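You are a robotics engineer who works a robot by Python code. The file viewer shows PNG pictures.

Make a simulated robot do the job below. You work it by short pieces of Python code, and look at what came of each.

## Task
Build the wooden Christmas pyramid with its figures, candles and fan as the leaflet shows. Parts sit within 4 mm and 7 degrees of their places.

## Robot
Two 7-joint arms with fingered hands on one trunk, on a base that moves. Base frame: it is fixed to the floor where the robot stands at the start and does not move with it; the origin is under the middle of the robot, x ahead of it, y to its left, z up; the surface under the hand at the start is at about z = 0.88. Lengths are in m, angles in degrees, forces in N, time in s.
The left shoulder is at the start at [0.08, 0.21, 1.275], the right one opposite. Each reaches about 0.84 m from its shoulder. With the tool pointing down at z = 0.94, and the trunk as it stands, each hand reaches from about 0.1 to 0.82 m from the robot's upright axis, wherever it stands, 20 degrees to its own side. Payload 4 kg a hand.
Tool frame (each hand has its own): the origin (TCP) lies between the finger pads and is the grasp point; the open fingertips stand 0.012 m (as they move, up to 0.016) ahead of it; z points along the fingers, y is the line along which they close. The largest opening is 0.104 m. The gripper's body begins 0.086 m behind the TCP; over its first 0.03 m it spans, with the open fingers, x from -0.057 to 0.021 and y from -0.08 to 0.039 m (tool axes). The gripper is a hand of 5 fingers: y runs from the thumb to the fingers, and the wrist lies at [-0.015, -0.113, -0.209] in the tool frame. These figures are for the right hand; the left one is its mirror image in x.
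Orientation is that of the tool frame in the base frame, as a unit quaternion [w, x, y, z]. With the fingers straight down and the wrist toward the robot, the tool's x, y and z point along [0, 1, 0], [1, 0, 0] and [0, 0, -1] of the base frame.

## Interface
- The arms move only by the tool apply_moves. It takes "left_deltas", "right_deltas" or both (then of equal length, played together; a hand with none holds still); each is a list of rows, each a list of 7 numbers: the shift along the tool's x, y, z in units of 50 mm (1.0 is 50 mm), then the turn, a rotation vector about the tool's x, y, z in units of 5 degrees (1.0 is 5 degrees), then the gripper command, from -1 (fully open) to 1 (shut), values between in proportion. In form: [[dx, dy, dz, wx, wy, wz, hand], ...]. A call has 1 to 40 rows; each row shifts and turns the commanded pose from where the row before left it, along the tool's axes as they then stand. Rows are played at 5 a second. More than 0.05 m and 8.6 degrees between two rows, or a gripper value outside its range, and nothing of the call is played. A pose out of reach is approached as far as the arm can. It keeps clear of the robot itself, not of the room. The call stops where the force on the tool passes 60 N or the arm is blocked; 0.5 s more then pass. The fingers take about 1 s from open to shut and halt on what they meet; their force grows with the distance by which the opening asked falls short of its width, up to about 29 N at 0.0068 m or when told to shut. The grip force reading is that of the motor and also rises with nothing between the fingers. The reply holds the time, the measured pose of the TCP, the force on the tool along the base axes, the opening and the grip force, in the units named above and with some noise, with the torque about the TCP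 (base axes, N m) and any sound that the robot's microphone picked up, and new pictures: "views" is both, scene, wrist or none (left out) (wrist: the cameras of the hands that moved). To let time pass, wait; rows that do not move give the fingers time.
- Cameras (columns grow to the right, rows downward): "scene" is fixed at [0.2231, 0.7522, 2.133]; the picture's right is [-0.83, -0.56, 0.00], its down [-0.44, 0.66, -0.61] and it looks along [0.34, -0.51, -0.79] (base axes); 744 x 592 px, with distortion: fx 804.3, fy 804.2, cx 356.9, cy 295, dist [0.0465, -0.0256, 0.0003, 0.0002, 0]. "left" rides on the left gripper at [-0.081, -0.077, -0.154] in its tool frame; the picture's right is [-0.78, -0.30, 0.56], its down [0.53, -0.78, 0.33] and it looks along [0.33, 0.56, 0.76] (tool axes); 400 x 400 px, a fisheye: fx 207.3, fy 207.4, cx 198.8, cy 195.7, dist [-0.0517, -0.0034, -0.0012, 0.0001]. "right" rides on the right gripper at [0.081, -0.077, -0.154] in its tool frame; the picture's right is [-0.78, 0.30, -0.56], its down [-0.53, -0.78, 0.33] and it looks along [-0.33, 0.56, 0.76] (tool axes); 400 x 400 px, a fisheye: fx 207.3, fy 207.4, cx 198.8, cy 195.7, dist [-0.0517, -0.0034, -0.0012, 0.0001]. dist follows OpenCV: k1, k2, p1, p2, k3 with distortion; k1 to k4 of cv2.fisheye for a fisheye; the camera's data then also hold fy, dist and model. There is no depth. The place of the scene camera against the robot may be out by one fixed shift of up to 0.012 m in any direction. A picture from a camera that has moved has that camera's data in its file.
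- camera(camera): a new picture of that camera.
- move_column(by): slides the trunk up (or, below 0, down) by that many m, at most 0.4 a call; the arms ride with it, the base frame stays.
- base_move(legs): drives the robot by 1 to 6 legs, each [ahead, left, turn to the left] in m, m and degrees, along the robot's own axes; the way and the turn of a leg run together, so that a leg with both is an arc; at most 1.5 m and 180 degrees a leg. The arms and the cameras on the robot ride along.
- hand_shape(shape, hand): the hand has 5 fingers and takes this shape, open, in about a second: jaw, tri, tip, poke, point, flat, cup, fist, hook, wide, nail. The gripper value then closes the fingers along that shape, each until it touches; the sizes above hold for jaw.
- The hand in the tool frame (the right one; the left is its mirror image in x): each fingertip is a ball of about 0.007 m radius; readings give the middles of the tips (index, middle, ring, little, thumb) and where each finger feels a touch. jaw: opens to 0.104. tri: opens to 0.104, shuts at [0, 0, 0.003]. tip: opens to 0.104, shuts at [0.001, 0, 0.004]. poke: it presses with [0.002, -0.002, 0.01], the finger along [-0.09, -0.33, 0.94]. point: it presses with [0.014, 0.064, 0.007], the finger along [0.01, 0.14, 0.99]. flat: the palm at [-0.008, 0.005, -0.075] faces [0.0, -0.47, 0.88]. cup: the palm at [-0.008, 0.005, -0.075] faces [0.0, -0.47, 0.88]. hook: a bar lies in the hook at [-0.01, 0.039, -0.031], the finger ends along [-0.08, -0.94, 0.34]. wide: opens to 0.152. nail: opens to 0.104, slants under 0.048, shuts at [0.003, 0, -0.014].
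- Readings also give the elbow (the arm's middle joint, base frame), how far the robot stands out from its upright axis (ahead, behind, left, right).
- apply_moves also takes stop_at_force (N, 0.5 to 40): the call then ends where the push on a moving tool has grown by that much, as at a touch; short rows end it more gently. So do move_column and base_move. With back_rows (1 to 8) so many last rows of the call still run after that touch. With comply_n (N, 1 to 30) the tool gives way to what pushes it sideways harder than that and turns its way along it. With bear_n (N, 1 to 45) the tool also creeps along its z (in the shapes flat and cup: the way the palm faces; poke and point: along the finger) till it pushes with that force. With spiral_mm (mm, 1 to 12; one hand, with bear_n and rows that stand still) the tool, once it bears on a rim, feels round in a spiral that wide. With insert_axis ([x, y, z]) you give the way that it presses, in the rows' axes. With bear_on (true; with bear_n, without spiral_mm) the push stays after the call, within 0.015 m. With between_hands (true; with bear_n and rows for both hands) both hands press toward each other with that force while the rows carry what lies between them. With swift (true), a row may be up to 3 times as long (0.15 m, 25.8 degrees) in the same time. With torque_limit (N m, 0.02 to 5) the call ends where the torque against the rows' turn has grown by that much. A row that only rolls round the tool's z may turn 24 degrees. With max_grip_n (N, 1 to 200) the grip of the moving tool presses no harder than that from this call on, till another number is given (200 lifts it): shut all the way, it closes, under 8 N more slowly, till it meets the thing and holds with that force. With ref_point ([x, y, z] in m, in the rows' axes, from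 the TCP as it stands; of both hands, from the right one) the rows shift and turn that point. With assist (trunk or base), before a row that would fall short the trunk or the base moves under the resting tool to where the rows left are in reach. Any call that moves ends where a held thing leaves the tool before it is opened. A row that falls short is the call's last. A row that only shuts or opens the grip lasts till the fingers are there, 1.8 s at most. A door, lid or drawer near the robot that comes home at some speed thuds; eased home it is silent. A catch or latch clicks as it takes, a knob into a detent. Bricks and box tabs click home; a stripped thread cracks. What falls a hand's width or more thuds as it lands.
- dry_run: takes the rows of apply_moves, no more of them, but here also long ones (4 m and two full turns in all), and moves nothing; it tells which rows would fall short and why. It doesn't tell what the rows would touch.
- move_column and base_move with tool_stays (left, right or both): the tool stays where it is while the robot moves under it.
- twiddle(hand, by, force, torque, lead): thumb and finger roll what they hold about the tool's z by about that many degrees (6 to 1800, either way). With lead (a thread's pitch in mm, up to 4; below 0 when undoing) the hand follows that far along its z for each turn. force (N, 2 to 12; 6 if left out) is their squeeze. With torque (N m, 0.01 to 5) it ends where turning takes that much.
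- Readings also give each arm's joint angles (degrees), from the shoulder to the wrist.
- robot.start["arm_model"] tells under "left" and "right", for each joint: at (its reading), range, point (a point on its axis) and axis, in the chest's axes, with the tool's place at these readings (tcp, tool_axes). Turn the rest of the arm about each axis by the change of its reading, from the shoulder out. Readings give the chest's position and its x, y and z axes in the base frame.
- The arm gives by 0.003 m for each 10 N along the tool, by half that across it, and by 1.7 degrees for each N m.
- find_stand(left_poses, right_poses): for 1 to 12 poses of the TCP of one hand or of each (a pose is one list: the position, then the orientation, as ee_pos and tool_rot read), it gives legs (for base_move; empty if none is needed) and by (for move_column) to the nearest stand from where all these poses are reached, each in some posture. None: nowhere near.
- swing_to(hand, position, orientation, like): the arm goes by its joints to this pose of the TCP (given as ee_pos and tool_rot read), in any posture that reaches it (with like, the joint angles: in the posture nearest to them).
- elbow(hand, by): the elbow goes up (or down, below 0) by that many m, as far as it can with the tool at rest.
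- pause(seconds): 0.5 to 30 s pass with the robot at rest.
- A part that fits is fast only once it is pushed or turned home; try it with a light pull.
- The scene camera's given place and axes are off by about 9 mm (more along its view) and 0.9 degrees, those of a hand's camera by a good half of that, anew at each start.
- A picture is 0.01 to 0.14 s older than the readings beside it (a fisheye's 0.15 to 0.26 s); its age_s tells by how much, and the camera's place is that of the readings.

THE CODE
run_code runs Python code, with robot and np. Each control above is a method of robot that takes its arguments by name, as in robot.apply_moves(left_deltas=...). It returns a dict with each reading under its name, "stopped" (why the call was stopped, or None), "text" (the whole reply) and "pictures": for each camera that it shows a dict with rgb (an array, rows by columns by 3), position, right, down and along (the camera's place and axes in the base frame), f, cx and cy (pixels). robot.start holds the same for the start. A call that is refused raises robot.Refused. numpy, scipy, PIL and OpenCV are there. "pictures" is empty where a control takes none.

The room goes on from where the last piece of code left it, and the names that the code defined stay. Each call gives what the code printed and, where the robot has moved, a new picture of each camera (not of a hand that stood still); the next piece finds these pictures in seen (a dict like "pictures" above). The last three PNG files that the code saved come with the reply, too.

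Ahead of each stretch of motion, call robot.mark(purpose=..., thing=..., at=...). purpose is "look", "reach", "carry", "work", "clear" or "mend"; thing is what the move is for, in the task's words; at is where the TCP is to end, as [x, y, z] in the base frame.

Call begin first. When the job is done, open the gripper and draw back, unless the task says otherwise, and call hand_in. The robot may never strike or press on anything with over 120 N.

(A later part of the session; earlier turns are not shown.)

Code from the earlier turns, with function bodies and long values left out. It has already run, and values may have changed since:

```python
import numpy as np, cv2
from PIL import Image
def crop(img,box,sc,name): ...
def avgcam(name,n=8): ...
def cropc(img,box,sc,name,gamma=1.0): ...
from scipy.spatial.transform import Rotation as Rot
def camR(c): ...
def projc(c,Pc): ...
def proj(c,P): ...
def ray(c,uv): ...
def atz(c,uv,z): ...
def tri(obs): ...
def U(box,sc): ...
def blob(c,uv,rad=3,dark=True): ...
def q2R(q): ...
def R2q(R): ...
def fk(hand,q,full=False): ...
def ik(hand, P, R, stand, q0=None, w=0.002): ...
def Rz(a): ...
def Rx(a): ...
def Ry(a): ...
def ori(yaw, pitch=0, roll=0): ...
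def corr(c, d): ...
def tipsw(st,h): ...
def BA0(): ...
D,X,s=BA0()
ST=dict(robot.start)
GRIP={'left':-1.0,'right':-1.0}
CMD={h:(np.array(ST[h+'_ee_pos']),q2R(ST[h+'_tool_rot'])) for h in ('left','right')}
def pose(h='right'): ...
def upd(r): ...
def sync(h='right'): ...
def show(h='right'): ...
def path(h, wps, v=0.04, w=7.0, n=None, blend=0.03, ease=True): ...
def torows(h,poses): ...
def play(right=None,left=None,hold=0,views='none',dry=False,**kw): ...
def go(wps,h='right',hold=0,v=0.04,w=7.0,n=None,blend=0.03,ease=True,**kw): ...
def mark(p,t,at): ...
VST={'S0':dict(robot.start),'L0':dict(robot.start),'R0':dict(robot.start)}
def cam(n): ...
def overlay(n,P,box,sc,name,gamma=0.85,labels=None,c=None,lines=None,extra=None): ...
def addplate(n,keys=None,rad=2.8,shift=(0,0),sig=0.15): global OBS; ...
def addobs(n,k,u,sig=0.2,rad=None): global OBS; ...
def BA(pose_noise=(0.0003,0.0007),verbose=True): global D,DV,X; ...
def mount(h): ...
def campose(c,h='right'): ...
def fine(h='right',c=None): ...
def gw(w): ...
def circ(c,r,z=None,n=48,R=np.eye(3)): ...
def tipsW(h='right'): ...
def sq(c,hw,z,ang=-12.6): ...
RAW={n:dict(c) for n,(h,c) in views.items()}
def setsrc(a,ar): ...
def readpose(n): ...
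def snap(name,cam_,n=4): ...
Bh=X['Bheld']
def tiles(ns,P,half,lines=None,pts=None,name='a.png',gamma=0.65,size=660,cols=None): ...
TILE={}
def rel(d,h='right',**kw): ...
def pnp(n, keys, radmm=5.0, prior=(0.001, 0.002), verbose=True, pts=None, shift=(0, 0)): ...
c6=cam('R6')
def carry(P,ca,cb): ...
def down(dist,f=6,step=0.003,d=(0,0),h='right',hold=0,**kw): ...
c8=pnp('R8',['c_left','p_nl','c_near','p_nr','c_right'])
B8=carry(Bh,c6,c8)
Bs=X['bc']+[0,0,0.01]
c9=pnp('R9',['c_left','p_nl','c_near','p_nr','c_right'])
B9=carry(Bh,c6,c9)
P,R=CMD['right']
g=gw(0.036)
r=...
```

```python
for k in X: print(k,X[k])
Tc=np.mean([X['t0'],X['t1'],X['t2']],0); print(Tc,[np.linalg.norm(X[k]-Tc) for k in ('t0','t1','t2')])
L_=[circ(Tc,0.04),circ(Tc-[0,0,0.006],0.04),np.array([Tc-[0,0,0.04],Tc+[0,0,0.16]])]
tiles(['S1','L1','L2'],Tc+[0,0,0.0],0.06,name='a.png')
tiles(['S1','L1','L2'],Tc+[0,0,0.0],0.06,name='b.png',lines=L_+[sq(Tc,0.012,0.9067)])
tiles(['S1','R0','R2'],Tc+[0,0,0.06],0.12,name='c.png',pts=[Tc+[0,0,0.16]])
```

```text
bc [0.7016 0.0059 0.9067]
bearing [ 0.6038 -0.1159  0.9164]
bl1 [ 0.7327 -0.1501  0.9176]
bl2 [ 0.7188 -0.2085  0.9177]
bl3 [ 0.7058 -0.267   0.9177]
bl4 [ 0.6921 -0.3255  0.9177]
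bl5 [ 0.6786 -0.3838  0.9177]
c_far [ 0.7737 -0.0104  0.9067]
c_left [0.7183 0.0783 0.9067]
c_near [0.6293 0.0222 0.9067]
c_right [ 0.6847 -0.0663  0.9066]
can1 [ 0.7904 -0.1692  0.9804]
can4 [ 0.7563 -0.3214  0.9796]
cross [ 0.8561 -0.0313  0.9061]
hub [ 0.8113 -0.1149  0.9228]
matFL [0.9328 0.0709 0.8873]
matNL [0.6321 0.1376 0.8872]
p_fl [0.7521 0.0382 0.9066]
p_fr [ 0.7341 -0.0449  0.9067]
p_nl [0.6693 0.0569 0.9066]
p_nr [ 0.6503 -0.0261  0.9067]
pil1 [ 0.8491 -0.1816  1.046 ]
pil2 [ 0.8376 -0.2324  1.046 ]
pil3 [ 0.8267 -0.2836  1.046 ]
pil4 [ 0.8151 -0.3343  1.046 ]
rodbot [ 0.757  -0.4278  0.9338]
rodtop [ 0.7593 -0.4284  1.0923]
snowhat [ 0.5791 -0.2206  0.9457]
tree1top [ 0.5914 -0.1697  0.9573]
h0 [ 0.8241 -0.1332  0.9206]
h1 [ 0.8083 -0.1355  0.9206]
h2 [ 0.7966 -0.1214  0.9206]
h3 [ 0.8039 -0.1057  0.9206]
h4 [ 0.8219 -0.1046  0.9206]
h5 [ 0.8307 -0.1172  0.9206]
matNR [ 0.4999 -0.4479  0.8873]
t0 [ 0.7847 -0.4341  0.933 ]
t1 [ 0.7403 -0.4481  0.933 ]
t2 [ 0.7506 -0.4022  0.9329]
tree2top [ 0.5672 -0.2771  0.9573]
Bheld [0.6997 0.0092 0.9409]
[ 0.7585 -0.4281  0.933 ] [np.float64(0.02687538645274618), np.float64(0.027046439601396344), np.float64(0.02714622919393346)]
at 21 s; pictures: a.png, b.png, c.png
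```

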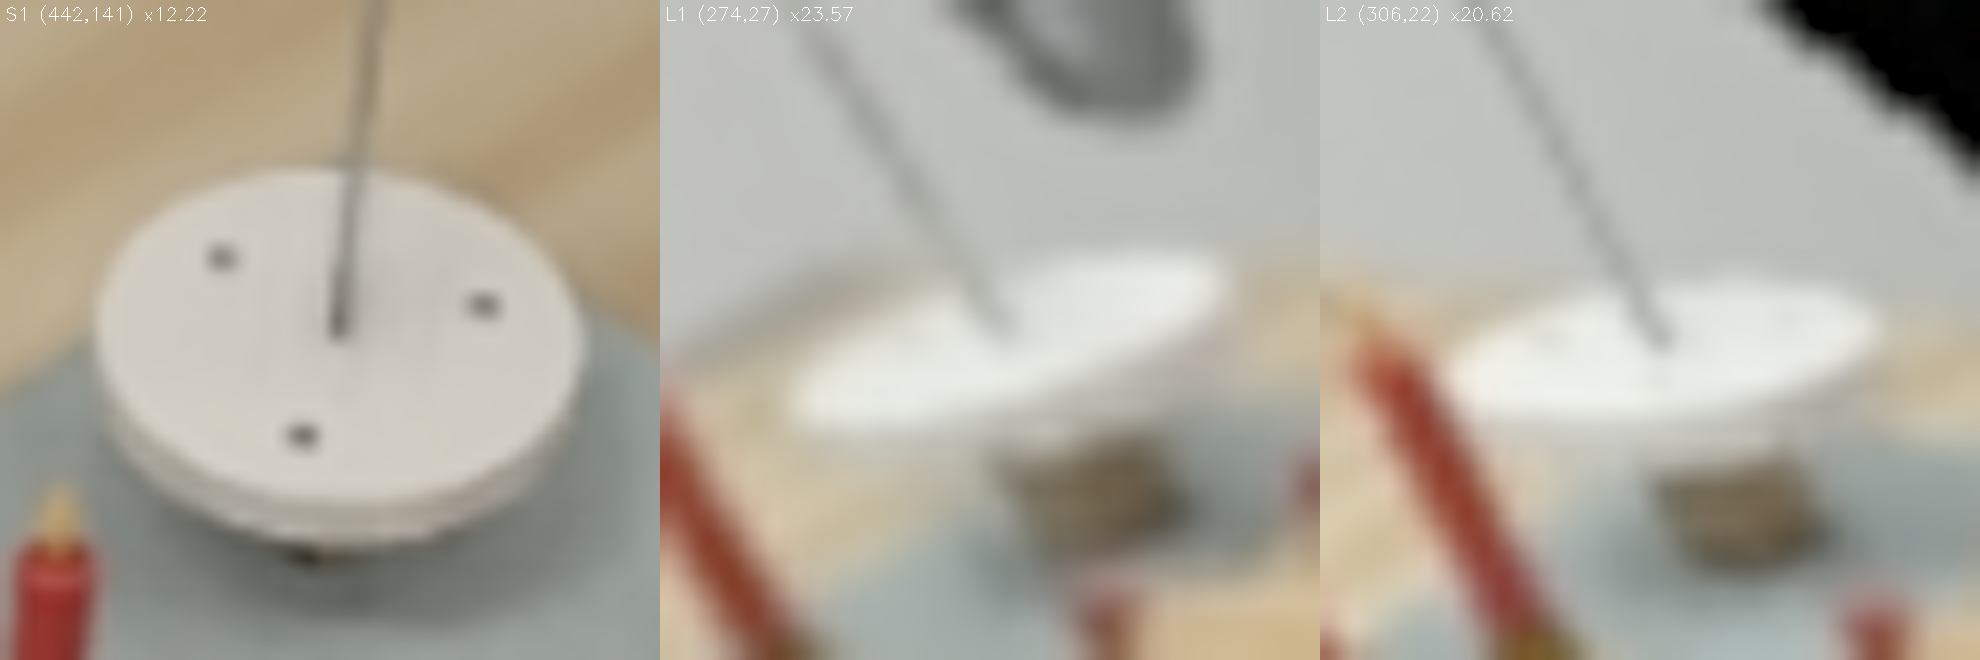

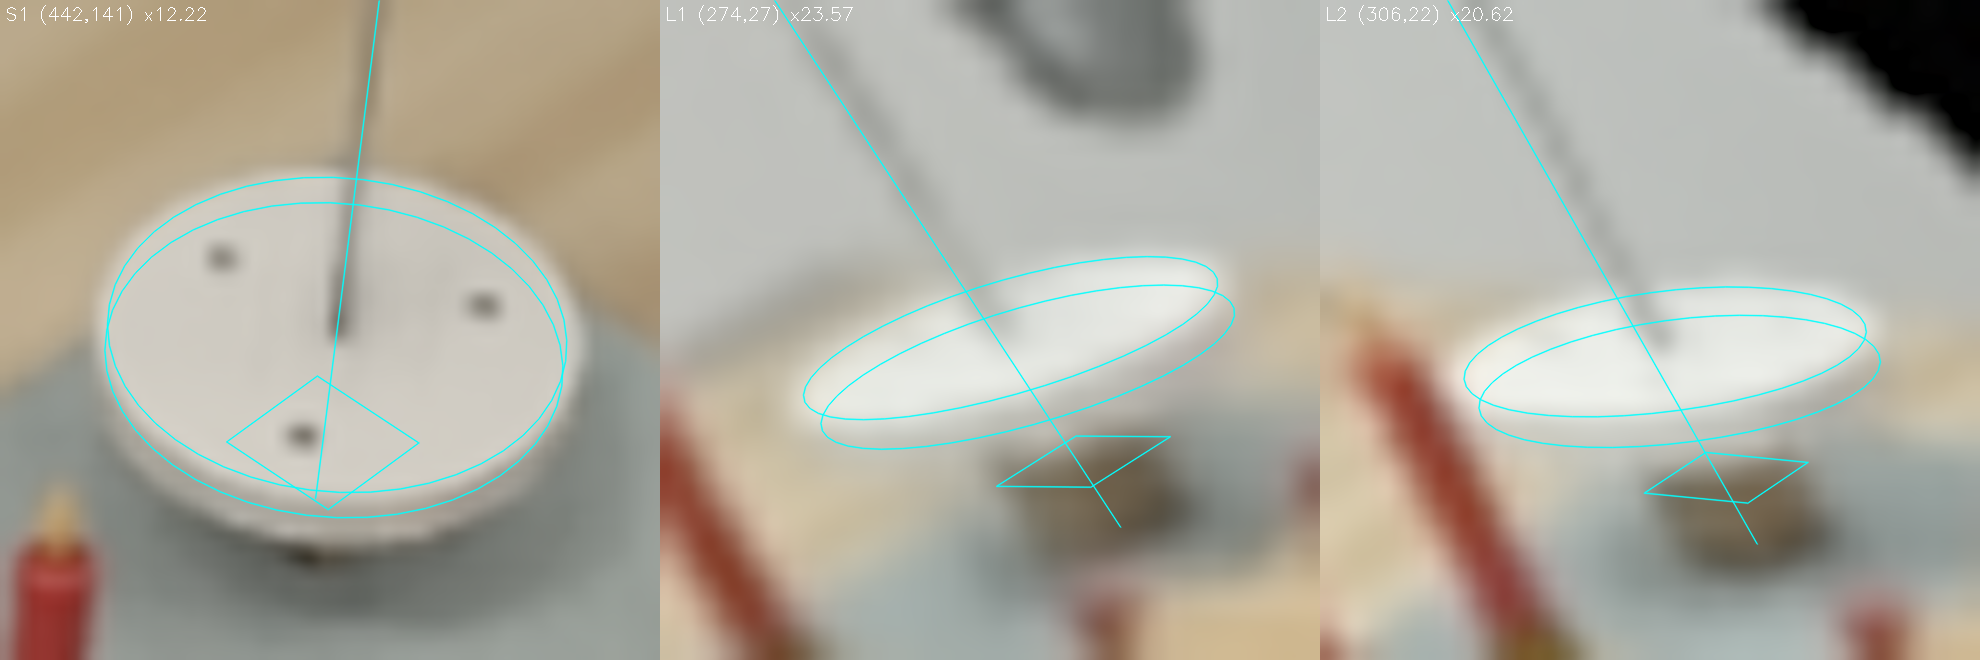

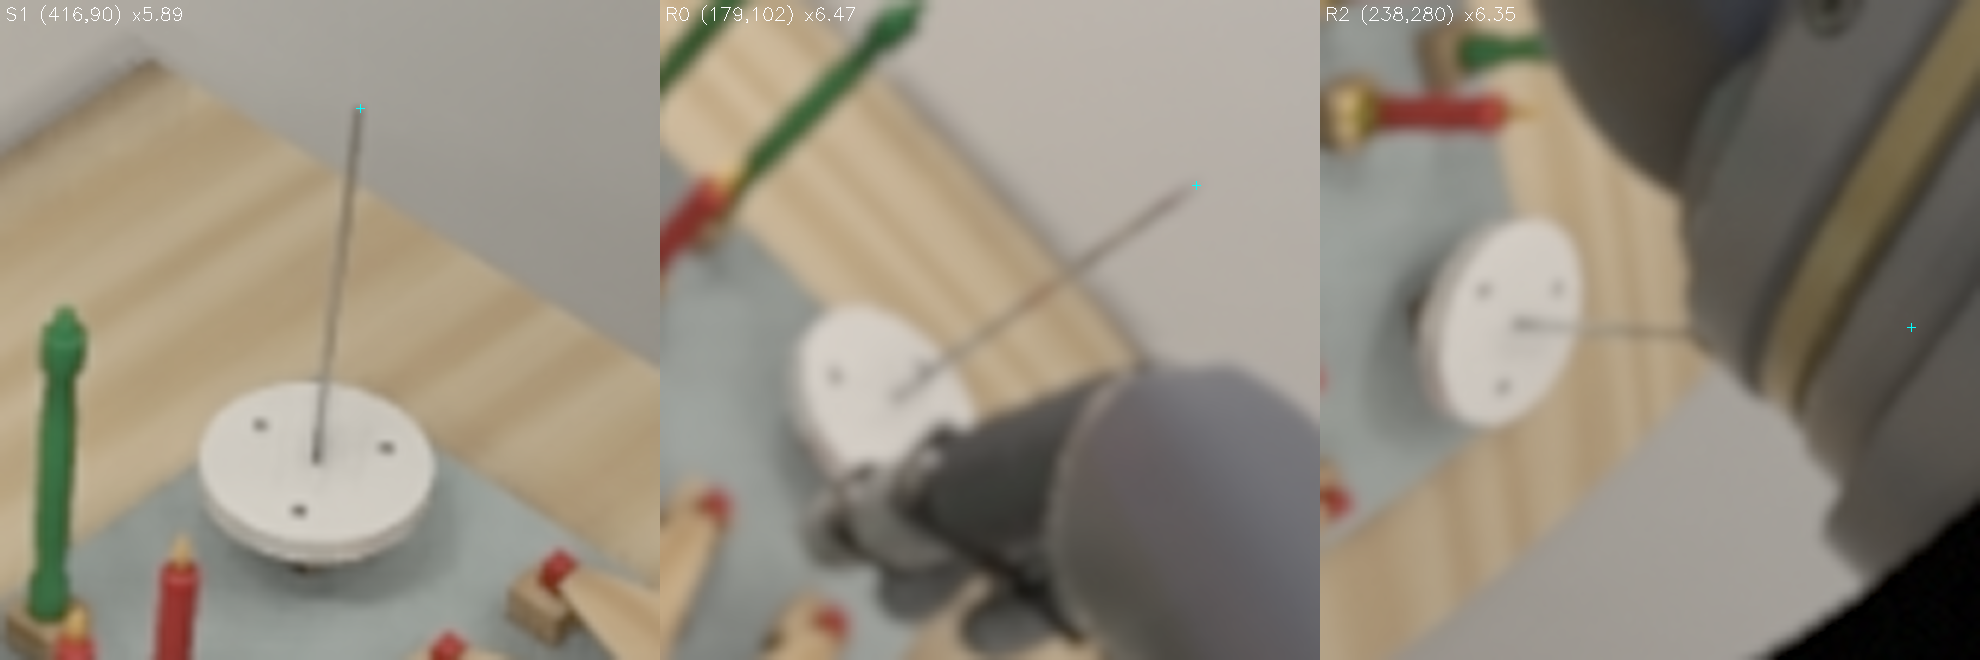

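```python
def toolview(n,rn,xpl,name=None,size=5000,gamma=0.5,yr=(-0.12,0.09),zr=(-0.16,0.025)):
    P,R=readpose(rn); c=cam(n)
    ys=np.arange(yr[1],yr[0],-1/size); zs=np.arange(zr[0],zr[1],1/size); Y,Z=np.meshgrid(ys,zs)
    Q=np.stack([np.full(Y.size,xpl),Y.ravel(),Z.ravel()],1)@R.T+P; uv=proj(c,Q).astype(np.float32)
    a=cv2.remap(c['f32'].astype(np.float32),uv[:,0].reshape(Y.shape),uv[:,1].reshape(Y.shape),cv2.INTER_CUBIC)
    a=(255*(np.clip(a,0,255)/255)**gamma).astype(np.uint8).copy()
    for y in np.arange(-0.12,0.09,0.02):
        u=int((yr[1]-y)*size); cv2.line(a,(u,0),(u,a.shape[0]),(0,200,200),1); cv2.putText(a,'%d'%round(y*1000),(u+2,14),0,0.5,(255,0,0),1)
    for z in np.arange(-0.16,0.025,0.02):
        v=int((z-zr[0])*size); cv2.line(a,(0,v),(a.shape[1],v),(0,200,200),1); cv2.putText(a,'%d'%round(z*1000),(2,v-2),0,0.5,(255,0,0),1)
    if name: Image.fromarray(a).save(name)
    return a
toolview('L10','R10',0.012,'a.png'); toolview('L10','R10',-0.022,'b.png'); toolview('S10','R10',0.012,'c.png')
print(VST['R10']['right_fingertips'])
```

```text
[[0.0076, 0.0247, 0.0036], [-0.0073, 0.0244, 0.0044], [-0.0252, -0.0064, -0.0552], [-0.0354, -0.0076, -0.061], [0.0005, -0.0258, 0.0033]]
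at 21 s; pictures: a.png, b.png, c.png
```

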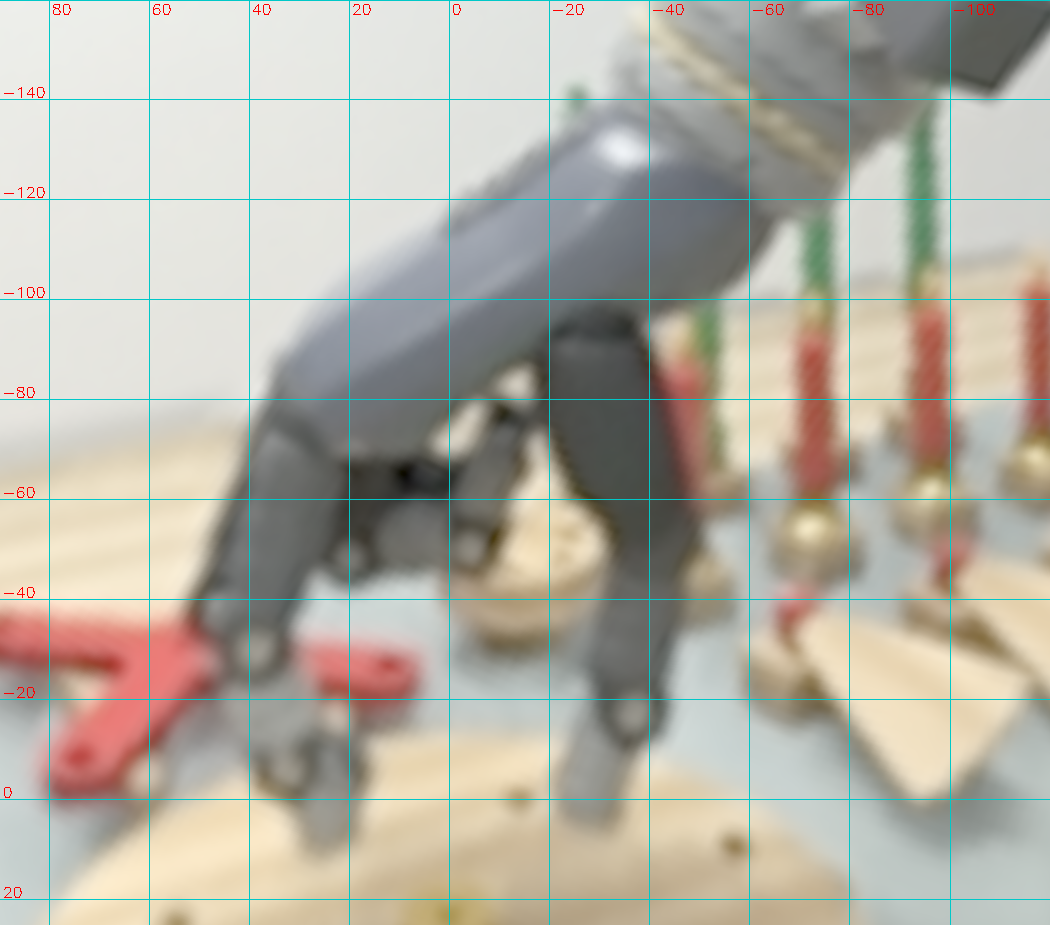

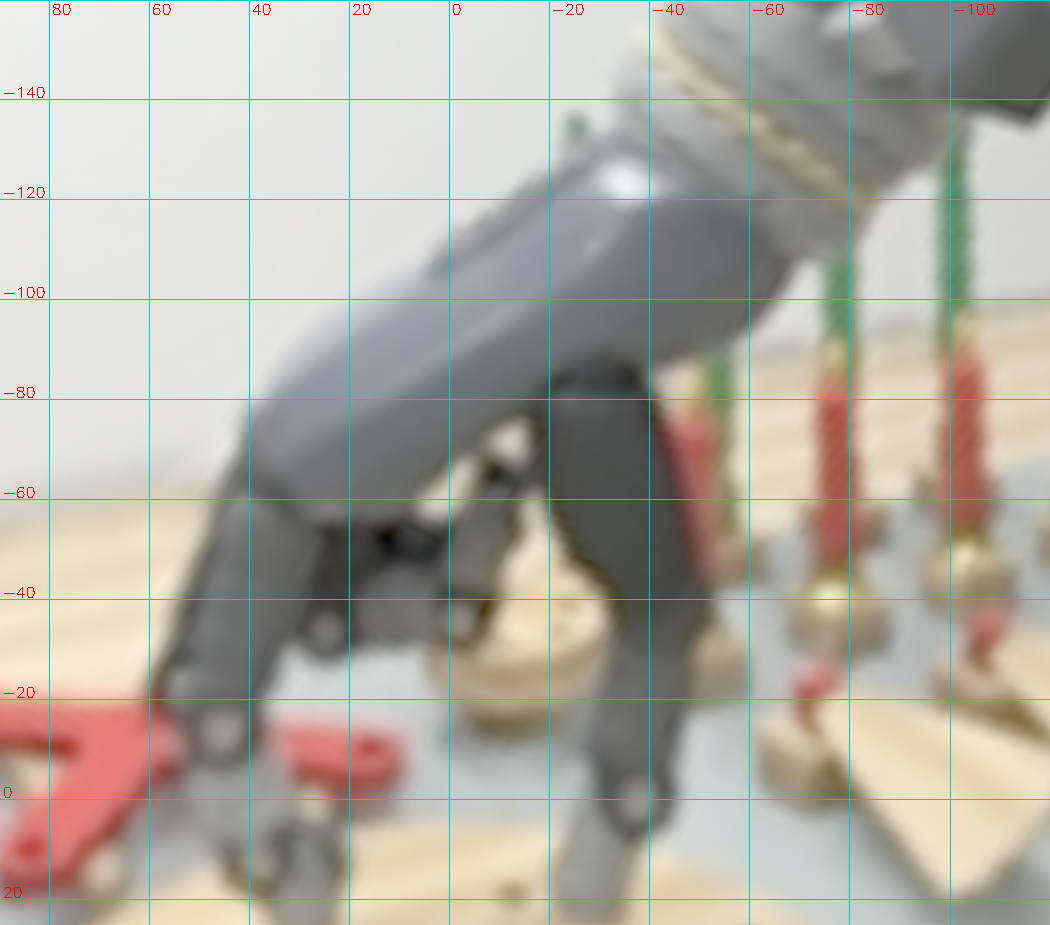

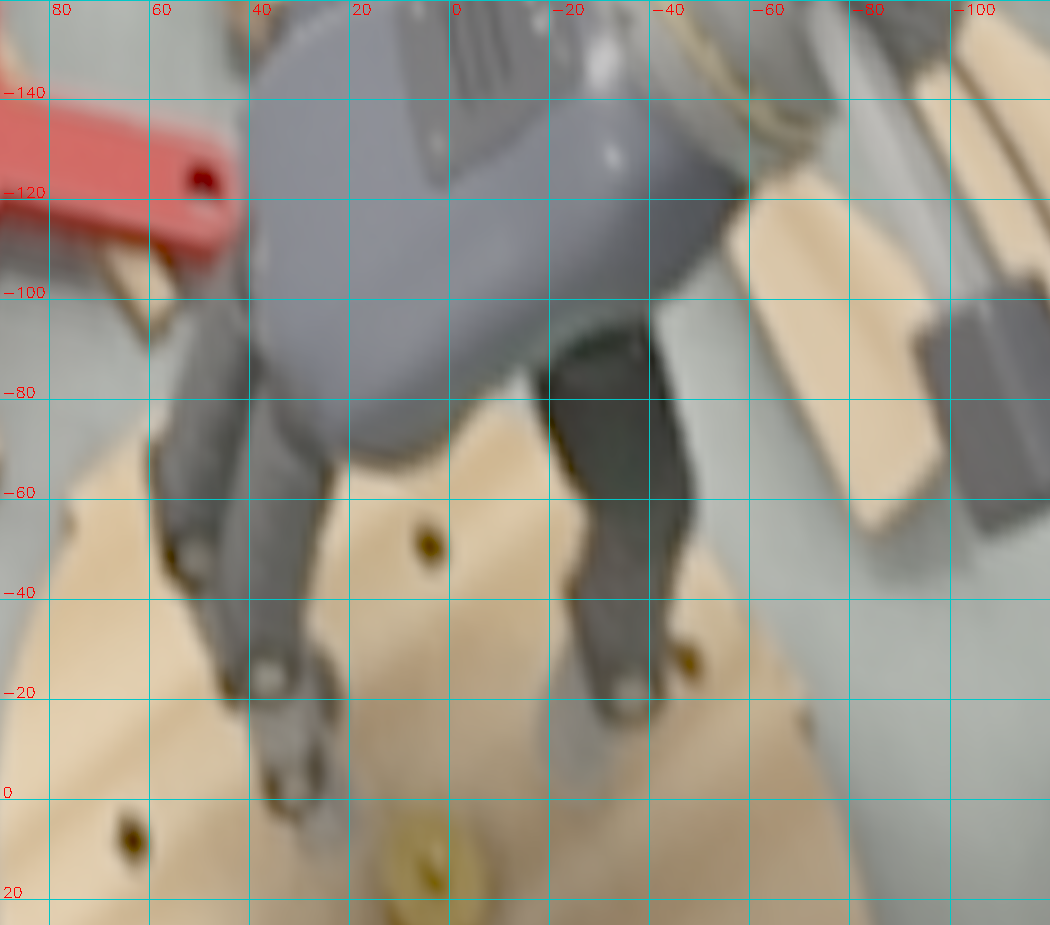

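```python
def handcaps(w,h='right',shape='tri'):
    # capsule model (mm) for opening w (m)
    t=w*1000/2+6.5; k=(t-25)
    C=[]
    def chain(ps,rs,nm):
        for i in range(len(ps)-1): C.append((np.array(ps[i],float),np.array(ps[i+1],float),rs[i],rs[i+1],nm))
    chain([(11,26,-78),(11,40+0.42*k,-31-0.1*k),(9,33+0.75*k,-9-0.1*k),(8,t,4)],[11,9,8,7],'index')
    cz=4*np.clip(k/33,-1,1)
    if shape=='tri': chain([(-10,30,-80),(-10,44+0.42*k,-33-0.1*k),(-9,34+0.75*k,-9-0.1*k),(-8,t,4)],[11,9,8,7],'middle')
    else: chain([(-10,30,-80),(-10,28,-33),(-10,1,-34+cz),(-10,-7,-54+cz)],[11,9,8,7],'middlec')
    chain([(-29,26,-78),(-28,25,-35),(-27,-1,-36+cz),(-25,-7,-56+cz)],[10,8.5,8,7],'ring')
    chain([(-46,20,-82),(-44,20,-42),(-40,-2,-42+cz),(-36,-8,-62+cz)],[10,8.5,8,7],'little')
    chain([(0,-28,-90),(0,-39-0.4*k,-52-0.1*k),(0,-36-0.75*k,-14-0.1*k),(0,-t,3)],[15,13,10,8],'thumb')
    for x in (7,-8,-24,-41): chain([(x,20,-83),(x*0.8-3,-48,-119)],[16,18],'palm')
    chain([(-15,-58,-136),(-15,-95,-185)],[33,38],'wrist'); chain([(-45,-113,-209),(15,-113,-209)],[45,45],'wrist')
    chain([(81,-77,-154),(88,-89,-170)],[24,24],'camera'); chain([(20,-85,-170),(85,-88,-170)],[10,10],'bracket')
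    S=[];Rr=[];N=[]
    for a,b,ra,rb,nm in C:
        n=max(2,int(np.linalg.norm(b-a)/4)); u=np.linspace(0,1,n)
        S.append(a+(b-a)*u[:,None]); Rr.append(ra+(rb-ra)*u); N+=[nm]*n
    S=np.vstack(S)/1000
    if h=='left': S[:,0]*=-1
    return S,np.concatenate(Rr)/1000,np.array(N)
OB={}   # name -> list of upright cylinders (x,y,z0,z1,r)
def cyl(p,z0,z1,r): return (p[0],p[1],z0,z1,r)
ZP=0.9067
def pillar(p,z=ZP): return [cyl(p,z,z+0.13,0.008),cyl(p,z+0.13,z+0.14,0.004)]
def candle(p,z=ZP): return [cyl(p,z,z+0.012,0.011),cyl(p,z,z+0.062,0.006),cyl(p,z,z+0.075,0.003)]
def tree(p,z=ZP): return [cyl(p,z,z+0.017,0.011),cyl(p,z,z+0.034,0.008),cyl(p,z,z+0.051,0.004)]
def snow(p,z=ZP): return [cyl(p,z,z+0.02,0.011),cyl(p,z,z+0.046,0.008)]
def spindle(p,zt): return [cyl(p,zt-0.012,zt,0.042),cyl(p,zt,zt+0.16,0.002)]
for i in range(4):
    OB['pil%d'%(i+1)]=pillar(X['pil%d'%(i+1)]); OB['can%d'%(i+1)]=candle(X['can1']+(X['can4']-X['can1'])*i/3)
OB['tree1']=tree(X['tree1top']); OB['tree2']=tree(X['tree2top']); OB['snow']=snow((X['tree1top']+X['tree2top'])/2)
OB['spindle']=spindle(Tc,Tc[2]); OB['plate']=[cyl(X['bc'],0.887,ZP,0.09)]; OB['table']=[(0.75,-0.15,0.8,0.889,0.6)]
Hc=np.mean([X['h%d'%i] for i in range(6)],0); OB['hub']=[cyl(Hc,0.89,Hc[2],0.024)]
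ub=np.array([np.cos(np.radians(167.3)),np.sin(np.radians(167.3)),0])
for i in range(6):
    p=X['bl1']+(X['bl5']-X['bl1'])*i/4; OB['blade%d'%(i+1)]=[cyl(p,0.89,0.92,0.014),cyl(p+ub*0.035,0.905,0.923,0.013),cyl(p+ub*0.062,0.905,0.928,0.022)]
def sdcyl(Q,c):
    dr=np.hypot(Q[:,0]-c[0],Q[:,1]-c[1])-c[4]; dz=np.maximum(c[2]-Q[:,2],Q[:,2]-c[3])
    return np.minimum(np.maximum(dr,dz),0)+np.hypot(np.maximum(dr,0),np.maximum(dz,0))
def clear(P,R,w,h='right',skip=(),shape='tri',top=3,extra=None,ob=None,parts=None):
    S,r,N=handcaps(w,h,shape)
    if extra is not None: S=np.vstack([S,extra[0]]); r=np.r_[r,extra[1]]; N=np.r_[N,['held']*len(extra[1])]
    if parts: m=~np.isin(N,parts); S,r,N=S[m],r[m],N[m]
    Q=S@R.T+P; out=[]
    for k,cs in (ob or OB).items():
        if k in skip: continue
        d=np.min([sdcyl(Q,c) for c in cs],0)-r; i=d.argmin(); out.append((round(float(d[i]*1000),1),k,str(N[i])))
    return sorted(out)[:top]
def g2w(g): return (1-g)/2*0.104
def pclear(ps,h='right',skip=(),shape='tri',w=None,extra=None,top=4):
    best={}; prev=(CMD[h][0],CMD[h][1],GRIP[h])
    for i,(p,r,g) in enumerate(ps):
        for u in (0.33,0.66,1):
            pp=prev[0]+(p-prev[0])*u; rr=Rot.from_rotvec(u*Rot.from_matrix(r@prev[1].T).as_rotvec()).as_matrix()@prev[1]
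            for d,k,n in clear(pp,rr,g2w(prev[2]+(g-prev[2])*u) if w is None else w,h,skip,shape,5,extra):
                if k not in best or d<best[k][0]: best[k]=(d,k,n,i)
        prev=(p,r,g)
    return sorted(best.values())[:top]
STAND=(0.162,0.0,0,1.275)
Rg=ori(28,0,25); Pg=Tc+[0,0,-0.006]-Rg@np.array([0,0.0005,0.0035])
print(Pg,clear(Pg,Rg,0.104,top=5),clear(Pg,Rg,0.104,top=2,parts=['index','middle','thumb']),ik('right',Pg,Rg,STAND))
Rp=ori(28,0,25); Pp=np.array([X['bc'][0],X['bc'][1],0.935]); print(ik('right',Pp,Rp,STAND))
side=-Rz(28)@np.array([0,1.,0])
ps=path('right',[((0.695,-0.01,1.0),ori(42,0,5),None),((0.70,-0.30,1.13),ori(30,0,22),-1),(Pg+side*0.05+[0,0,0.20],Rg,-1),(Pg+side*0.012+[0,0,0.035],Rg,-1)],v=0.045,blend=0.05)
print(len(ps),pclear(ps),play(ps,dry=True))
```

```text
[ 0.7588 -0.4297  0.9301] [(6.8, 'spindle', 'ring'), (22.6, 'blade6', 'thumb'), (27.1, 'table', 'middle'), (45.7, 'pil4', 'index'), (55.9, 'blade5', 'thumb')] [(6.8, 'spindle', 'ring'), (50.7, 'table', 'little')] (array([ 37.9265,  73.5248,  -2.0565,   2.    ,  45.7926, -80.9795, -66.0656]), np.float64(0.006413490782503803), np.float64(2.1892819965221095), np.float64(4.440892098500626e-16))
(array([ 27.1391,  46.0927, -65.0525,  76.7297,  58.7657, -57.5802,  12.3866]), np.float64(4.922352787441839e-07), np.float64(0.0002301134212597403), np.float64(57.419783265422375))
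19 [(24.6, 'spindle', 'middle', 18), (33.0, 'plate', 'thumb', 0), (49.7, 'blade6', 'thumb', 18), (50.7, 'table', 'thumb', 0)] right hand would fall short: row 14, 15 (row 14: joint 4 at its end (1 is at the shoulder); short by 0.025 m and 1.0 degrees; no clear posture reaches the last pose from here; it does with the base 0.1 m ahead and 0.0 to the left; it does with the tool turned by [-10.0, -27.0, -9.0] degrees about the base axes; with assist the robot looks for a place from which the rows are in reach)
right fingertips at the last pose, as now bent (base frame): [[0.784, -0.421, 0.966], [0.791, -0.434, 0.959], [0.782, -0.484, 1.006], [0.787, -0.496, 1.006], [0.743, -0.452, 0.963]]
at 21 s; pictures: scene
```

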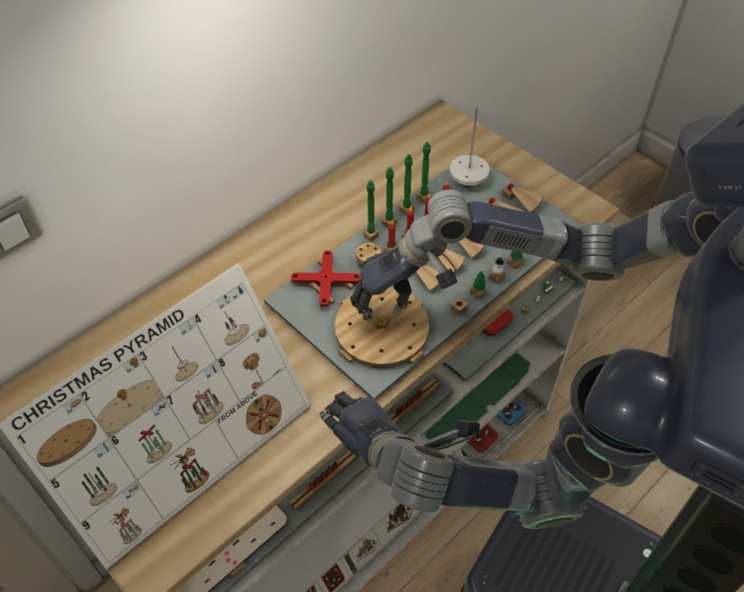

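```python
for y in (-30,-15,0,10):
    Rg=ori(y,0,25); Pg=Tc+[0,0,-0.006]-Rg@np.array([0,0.0005,0.0035])
    a=ik('right',Pg,Rg,STAND,ST['right_joint angles']); b_=ik('right',Pp,Rg,STAND,ST['right_joint angles'])
    print(y,clear(Pg,Rg,0.104,top=3),a[0].round(),round(a[3]),b_[0].round(),round(b_[3]))
BC=X['bc'].copy(); ZT=0.945
def pol(r,a,z): return np.array([BC[0]+r*np.cos(np.radians(a)),BC[1]+r*np.sin(np.radians(a)),z])
for phi in (20,40,60,80,100,-140,-160,180,160):
    ob={'rod':spindle(BC,ZT),'f1':tree(pol(0.027,phi+120,0),ZT),'f2':tree(pol(0.027,phi-120,0),ZT),'plate':OB['plate']}
    res=[]
    for yaw in range(-60,121,15):
        for pitch in (-20,0,20,35):
            for roll in (-20,0,15,30):
                R=ori(yaw,pitch,roll); P=pol(0.027,phi,ZT+0.028)-R@np.array([0,0.002,0.0035])
                res.append((clear(P,R,0.028,ob=ob,top=1)[0],yaw,pitch,roll,P))
    res.sort(key=lambda t:-t[0][0]+0.03*abs(t[1]-20)+0.08*abs(t[2])+0.08*abs(t[3])); print('phi',phi); k=0
    for c_,yaw,pitch,roll,P in res[:12]:
        a=ik('right',P,ori(yaw,pitch,roll),STAND,ST['right_joint angles'])
        if a[1]<0.002 and a[3]>10: print('   ',c_,yaw,pitch,roll,'margin',round(a[3])); k+=1
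        if k>=2: break
```

```text
-30 [(6.8, 'spindle', 'ring'), (11.9, 'blade5', 'thumb'), (27.1, 'table', 'middle')] [ 47.  38. -22.  68.  33. -64.  10.] 51 [-47.  23.  22.  90. -26. -71.  62.] 44
-15 [(6.8, 'spindle', 'ring'), (16.3, 'blade5', 'thumb'), (23.9, 'blade6', 'thumb')] [ 54.  46. -34.  57.  53. -64.  -7.] 51 [-36.  21.  16.  91. -10. -68.  43.] 47
0 [(6.8, 'spindle', 'ring'), (16.3, 'blade6', 'thumb'), (27.1, 'table', 'middle')] [ 54.  56. -43.  43.  72. -67. -25.] 41 [ 24.  34. -60.  89.  22. -63.  50.] 52
10 [(6.8, 'spindle', 'ring'), (14.8, 'blade6', 'thumb'), (27.1, 'table', 'middle')] [ 49.  62. -42.  30.  79. -72. -40.] 28 [ 27.  39. -64.  86.  35. -59.  38.] 56
phi 20
    (16.3, 'f2', 'thumb') 90 0 15 margin 23
    (12.8, 'rod', 'thumb') 90 20 15 margin 21
phi 40
    (11.7, 'rod', 'index') -15 -20 -20 margin 23
    (11.7, 'rod', 'index') -30 -20 -20 margin 20
phi 60
    (11.7, 'rod', 'index') 0 -20 -20 margin 27
    (11.7, 'rod', 'index') -15 -20 -20 margin 23
phi 80
    (11.7, 'rod', 'index') 15 -20 -20 margin 30
    (11.2, 'rod', 'thumb') 30 -20 -20 margin 33
phi 100
    (11.7, 'rod', 'index') 30 -20 -20 margin 33
    (11.7, 'rod', 'index') 45 -20 -20 margin 36
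phi -140
    (18.4, 'rod', 'middle') -60 0 15 margin 31
    (16.0, 'rod', 'index') -45 0 15 margin 35
phi -160
    (14.3, 'rod', 'index') -60 0 15 margin 30
    (14.8, 'rod', 'index') -60 0 30 margin 31
phi 180
    (11.7, 'rod', 'index') 105 -20 -20 margin 45
    (11.7, 'rod', 'index') 120 -20 -20 margin 43
phi 160
    (11.7, 'rod', 'index') 90 -20 -20 margin 44
    (11.7, 'rod', 'index') 105 -20 -20 margin 45
at 21 s; pictures: none, as the robot has not moved
```

```python
Rg=ori(-8,0,25); Pg=Tc+[0,0,-0.006]-Rg@np.array([0,0.0005,0.0035])
side=-Rz(-8)@np.array([0,1.,0])
ps=path('right',[((0.695,-0.01,1.0),ori(38,0,4),None),((0.70,-0.30,1.135),ori(5,0,20),-1),(Pg+side*0.045+[0,0,0.20],Rg,-1),(Pg+side*0.006+[0,0,0.035],Rg,-1)],v=0.045,blend=0.05)
print(len(ps),pclear(ps)); t=play(ps,dry=True); print(t)
if 'every row' in t:
    mark('reach','spindle with turntable',Pg)
    play(ps,hold=3); show()
    snap('R11','right',6); fine(c=RAW['R11']); snap('S11','scene',4)
    tiles(['R11','S11'],Tc+[0,0,0.02],0.09,lines=[circ(Tc,0.042),np.array([Tc,Tc+[0,0,0.16]])],pts=[X['t0'],X['t1'],X['t2']]+list(tipsW()),size=900)
```

```text
19 [(21.9, 'spindle', 'palm', 18), (32.9, 'plate', 'thumb', 0), (40.6, 'blade6', 'thumb', 18), (45.8, 'blade5', 'thumb', 18)]
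every row is in reach
right fingertips at the last pose, as now bent (base frame): [[0.785, -0.43, 0.966], [0.783, -0.445, 0.959], [0.746, -0.48, 1.005], [0.743, -0.492, 1.006], [0.733, -0.431, 0.963]]
t 26.1 right P [ 0.7572 -0.4355  0.9649] err mm [ 0.2 -0.  -0.2] rot err [ 0.03 -0.09  0.18] F [-0.9, -0.2, 0.4] T [-0.02, -0.02, -0.02] w 0.0987 gf 0.1 stopped None
fine right [ 0.7579 -0.4372  0.9661] vs cmd mm [ 0.9 -1.7  0.9] deg [-0.06 -0.2   0.28]
at 26 s; pictures: scene, right, a.png
```

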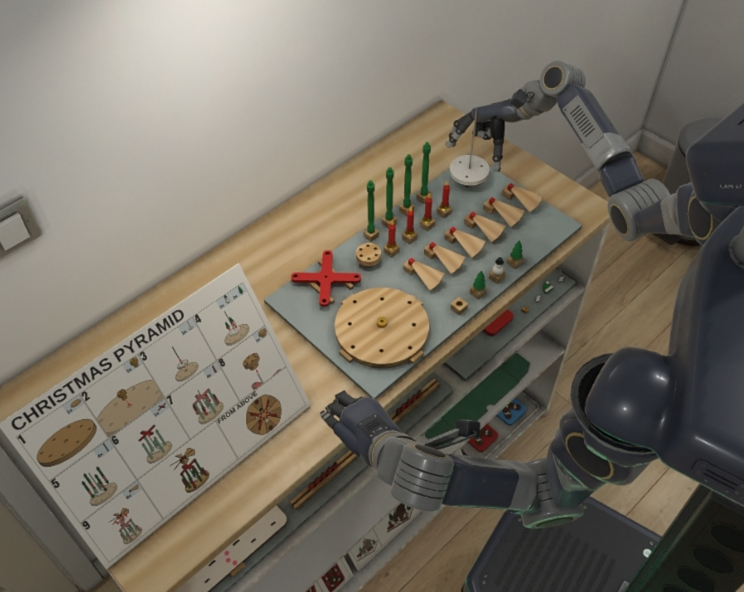

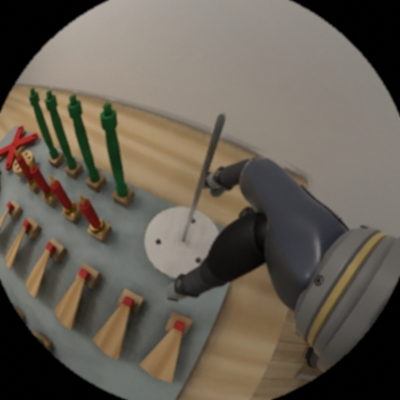

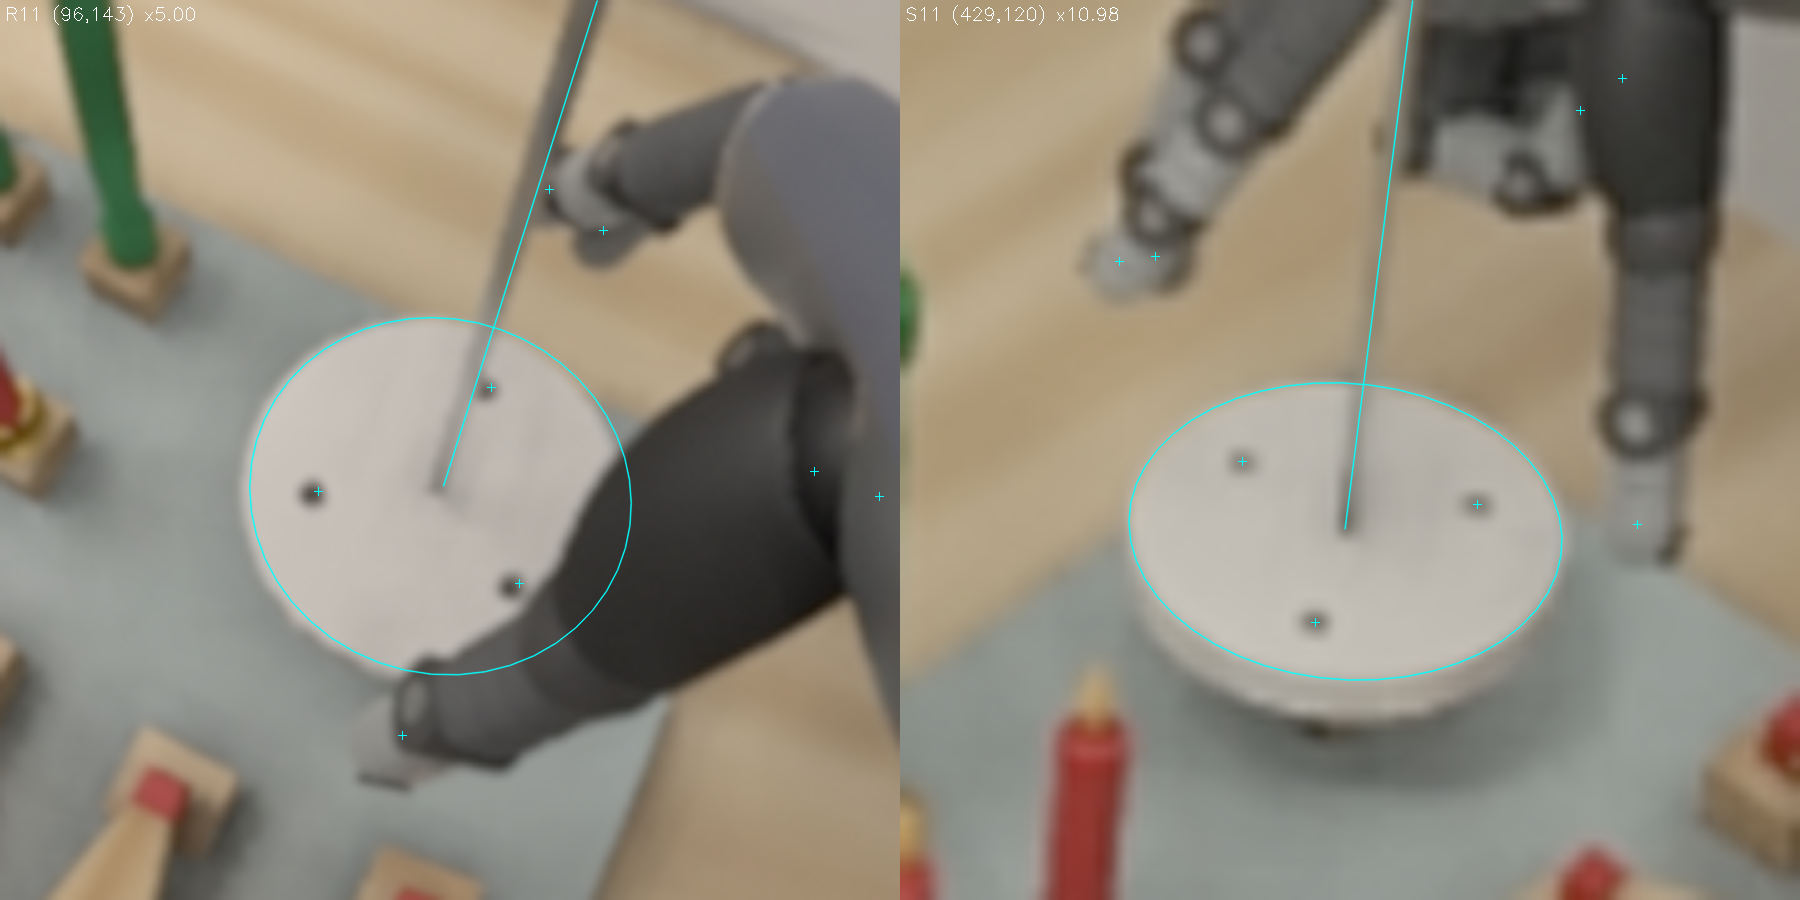

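```python
t_=TILE['R11']
for k,uu in (('t0',(485,390)),('t1',(512,587)),('t2',(312,494))): addobs('R11',k,t_(*uu),0.3 if k=='t0' else 0.15,2.6 if k=='t0' else 3.2)
addplate('R10',keys=['c_left','p_nl','c_near','p_nr','c_right'],rad=4.6,sig=0.12)
BA(pose_noise=(0.0006,0.001))
Tc=np.mean([X['t0'],X['t1'],X['t2']],0); print(Tc,X['bc'],[np.linalg.norm(X[k]-Tc) for k in ('t0','t1','t2')])
overlay('R11',[X['pil%d'%i] for i in (1,2,3,4)]+[Tc+[0,0,0.16],X['can1'],X['can4']],(0,80,240,270),7,'a.png')
overlay('R11',[X['bl%d'%i] for i in (1,2,3,4,5)],(0,190,220,390),7,'b.png')
```

```text
c_left [-0.2  0. ]; p_nl [ 0.1 -0.1]; c_near [ 0.1 -0. ]; p_nr [-0.1 -0. ]; c_right [0.  0.1]; 
L0 31 rms px 0.08 dv [ 0.5  0.  -0.  -0.3  0.6  0.2]
L1 4 rms px 0.05 dv [-0.1  0.1  0.1 -0.1 -0.2 -0.1]
L2 12 rms px 0.08 dv [-0.3 -0.2  0.4 -0.1 -0.3  0.1]
L6 7 rms px 0.14 dv [ 0.   0.  -0.3  0.4  0.2 -0.3]
R0 28 rms px 0.15 dv [-0.1  0.1 -0.5  0.3 -0.7 -0. ]
R1 7 rms px 0.15 dv [ 0.5  0.8  0.2 -1.1  0.8  0.3]
R10 5 rms px 0.07 dv [-0.6 -0.1 -0.1  0.3 -0.3  0. ]
R11 3 rms px 0.01 dv [ 0.2 -0.1  0.   0.1  0.1 -0.1]
R2 24 rms px 0.13 dv [ 0.4 -0.2  2.   0.2  0.3 -0.3]
R3 16 rms px 0.08 dv [ 0.2 -0.2 -0.3 -0.  -0.1  0.2]
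R4 15 rms px 0.09 dv [-0.4  0.6 -0.9 -0.1 -0.2 -0.1]
R6 6 rms px 0.14 dv [-0.  -0.5  0.2  0.2  0.1  0.2]
S0 16 rms px  dv 
S1 22 rms px 0.09 dv 
S6 7 rms px 0.19 dv 
cost 67.3845674480528 538
D [[ -5.9   2.4   3.1   6.8 -12.   11.9]
 [  1.2  -2.2   3.4  -3.1   8.   -1.9]
 [  3.    1.9  -5.    1.8  -2.8   7.6]]
sd [[3.5 3.3 3.1 2.1 2.4 1.7]
 [1.2 1.1 1.1 2.1 2.4 1.8]
 [0.8 0.7 0.8 1.5 1.4 1.4]]
bc sd [0.6702 0.6872 0.7928]
[ 0.7577 -0.4267  0.9337] [0.7016 0.0061 0.9068] [np.float64(0.026832622449669934), np.float64(0.02696965186159881), np.float64(0.02692469114406666)]
at 26 s; pictures: a.png, b.png
```

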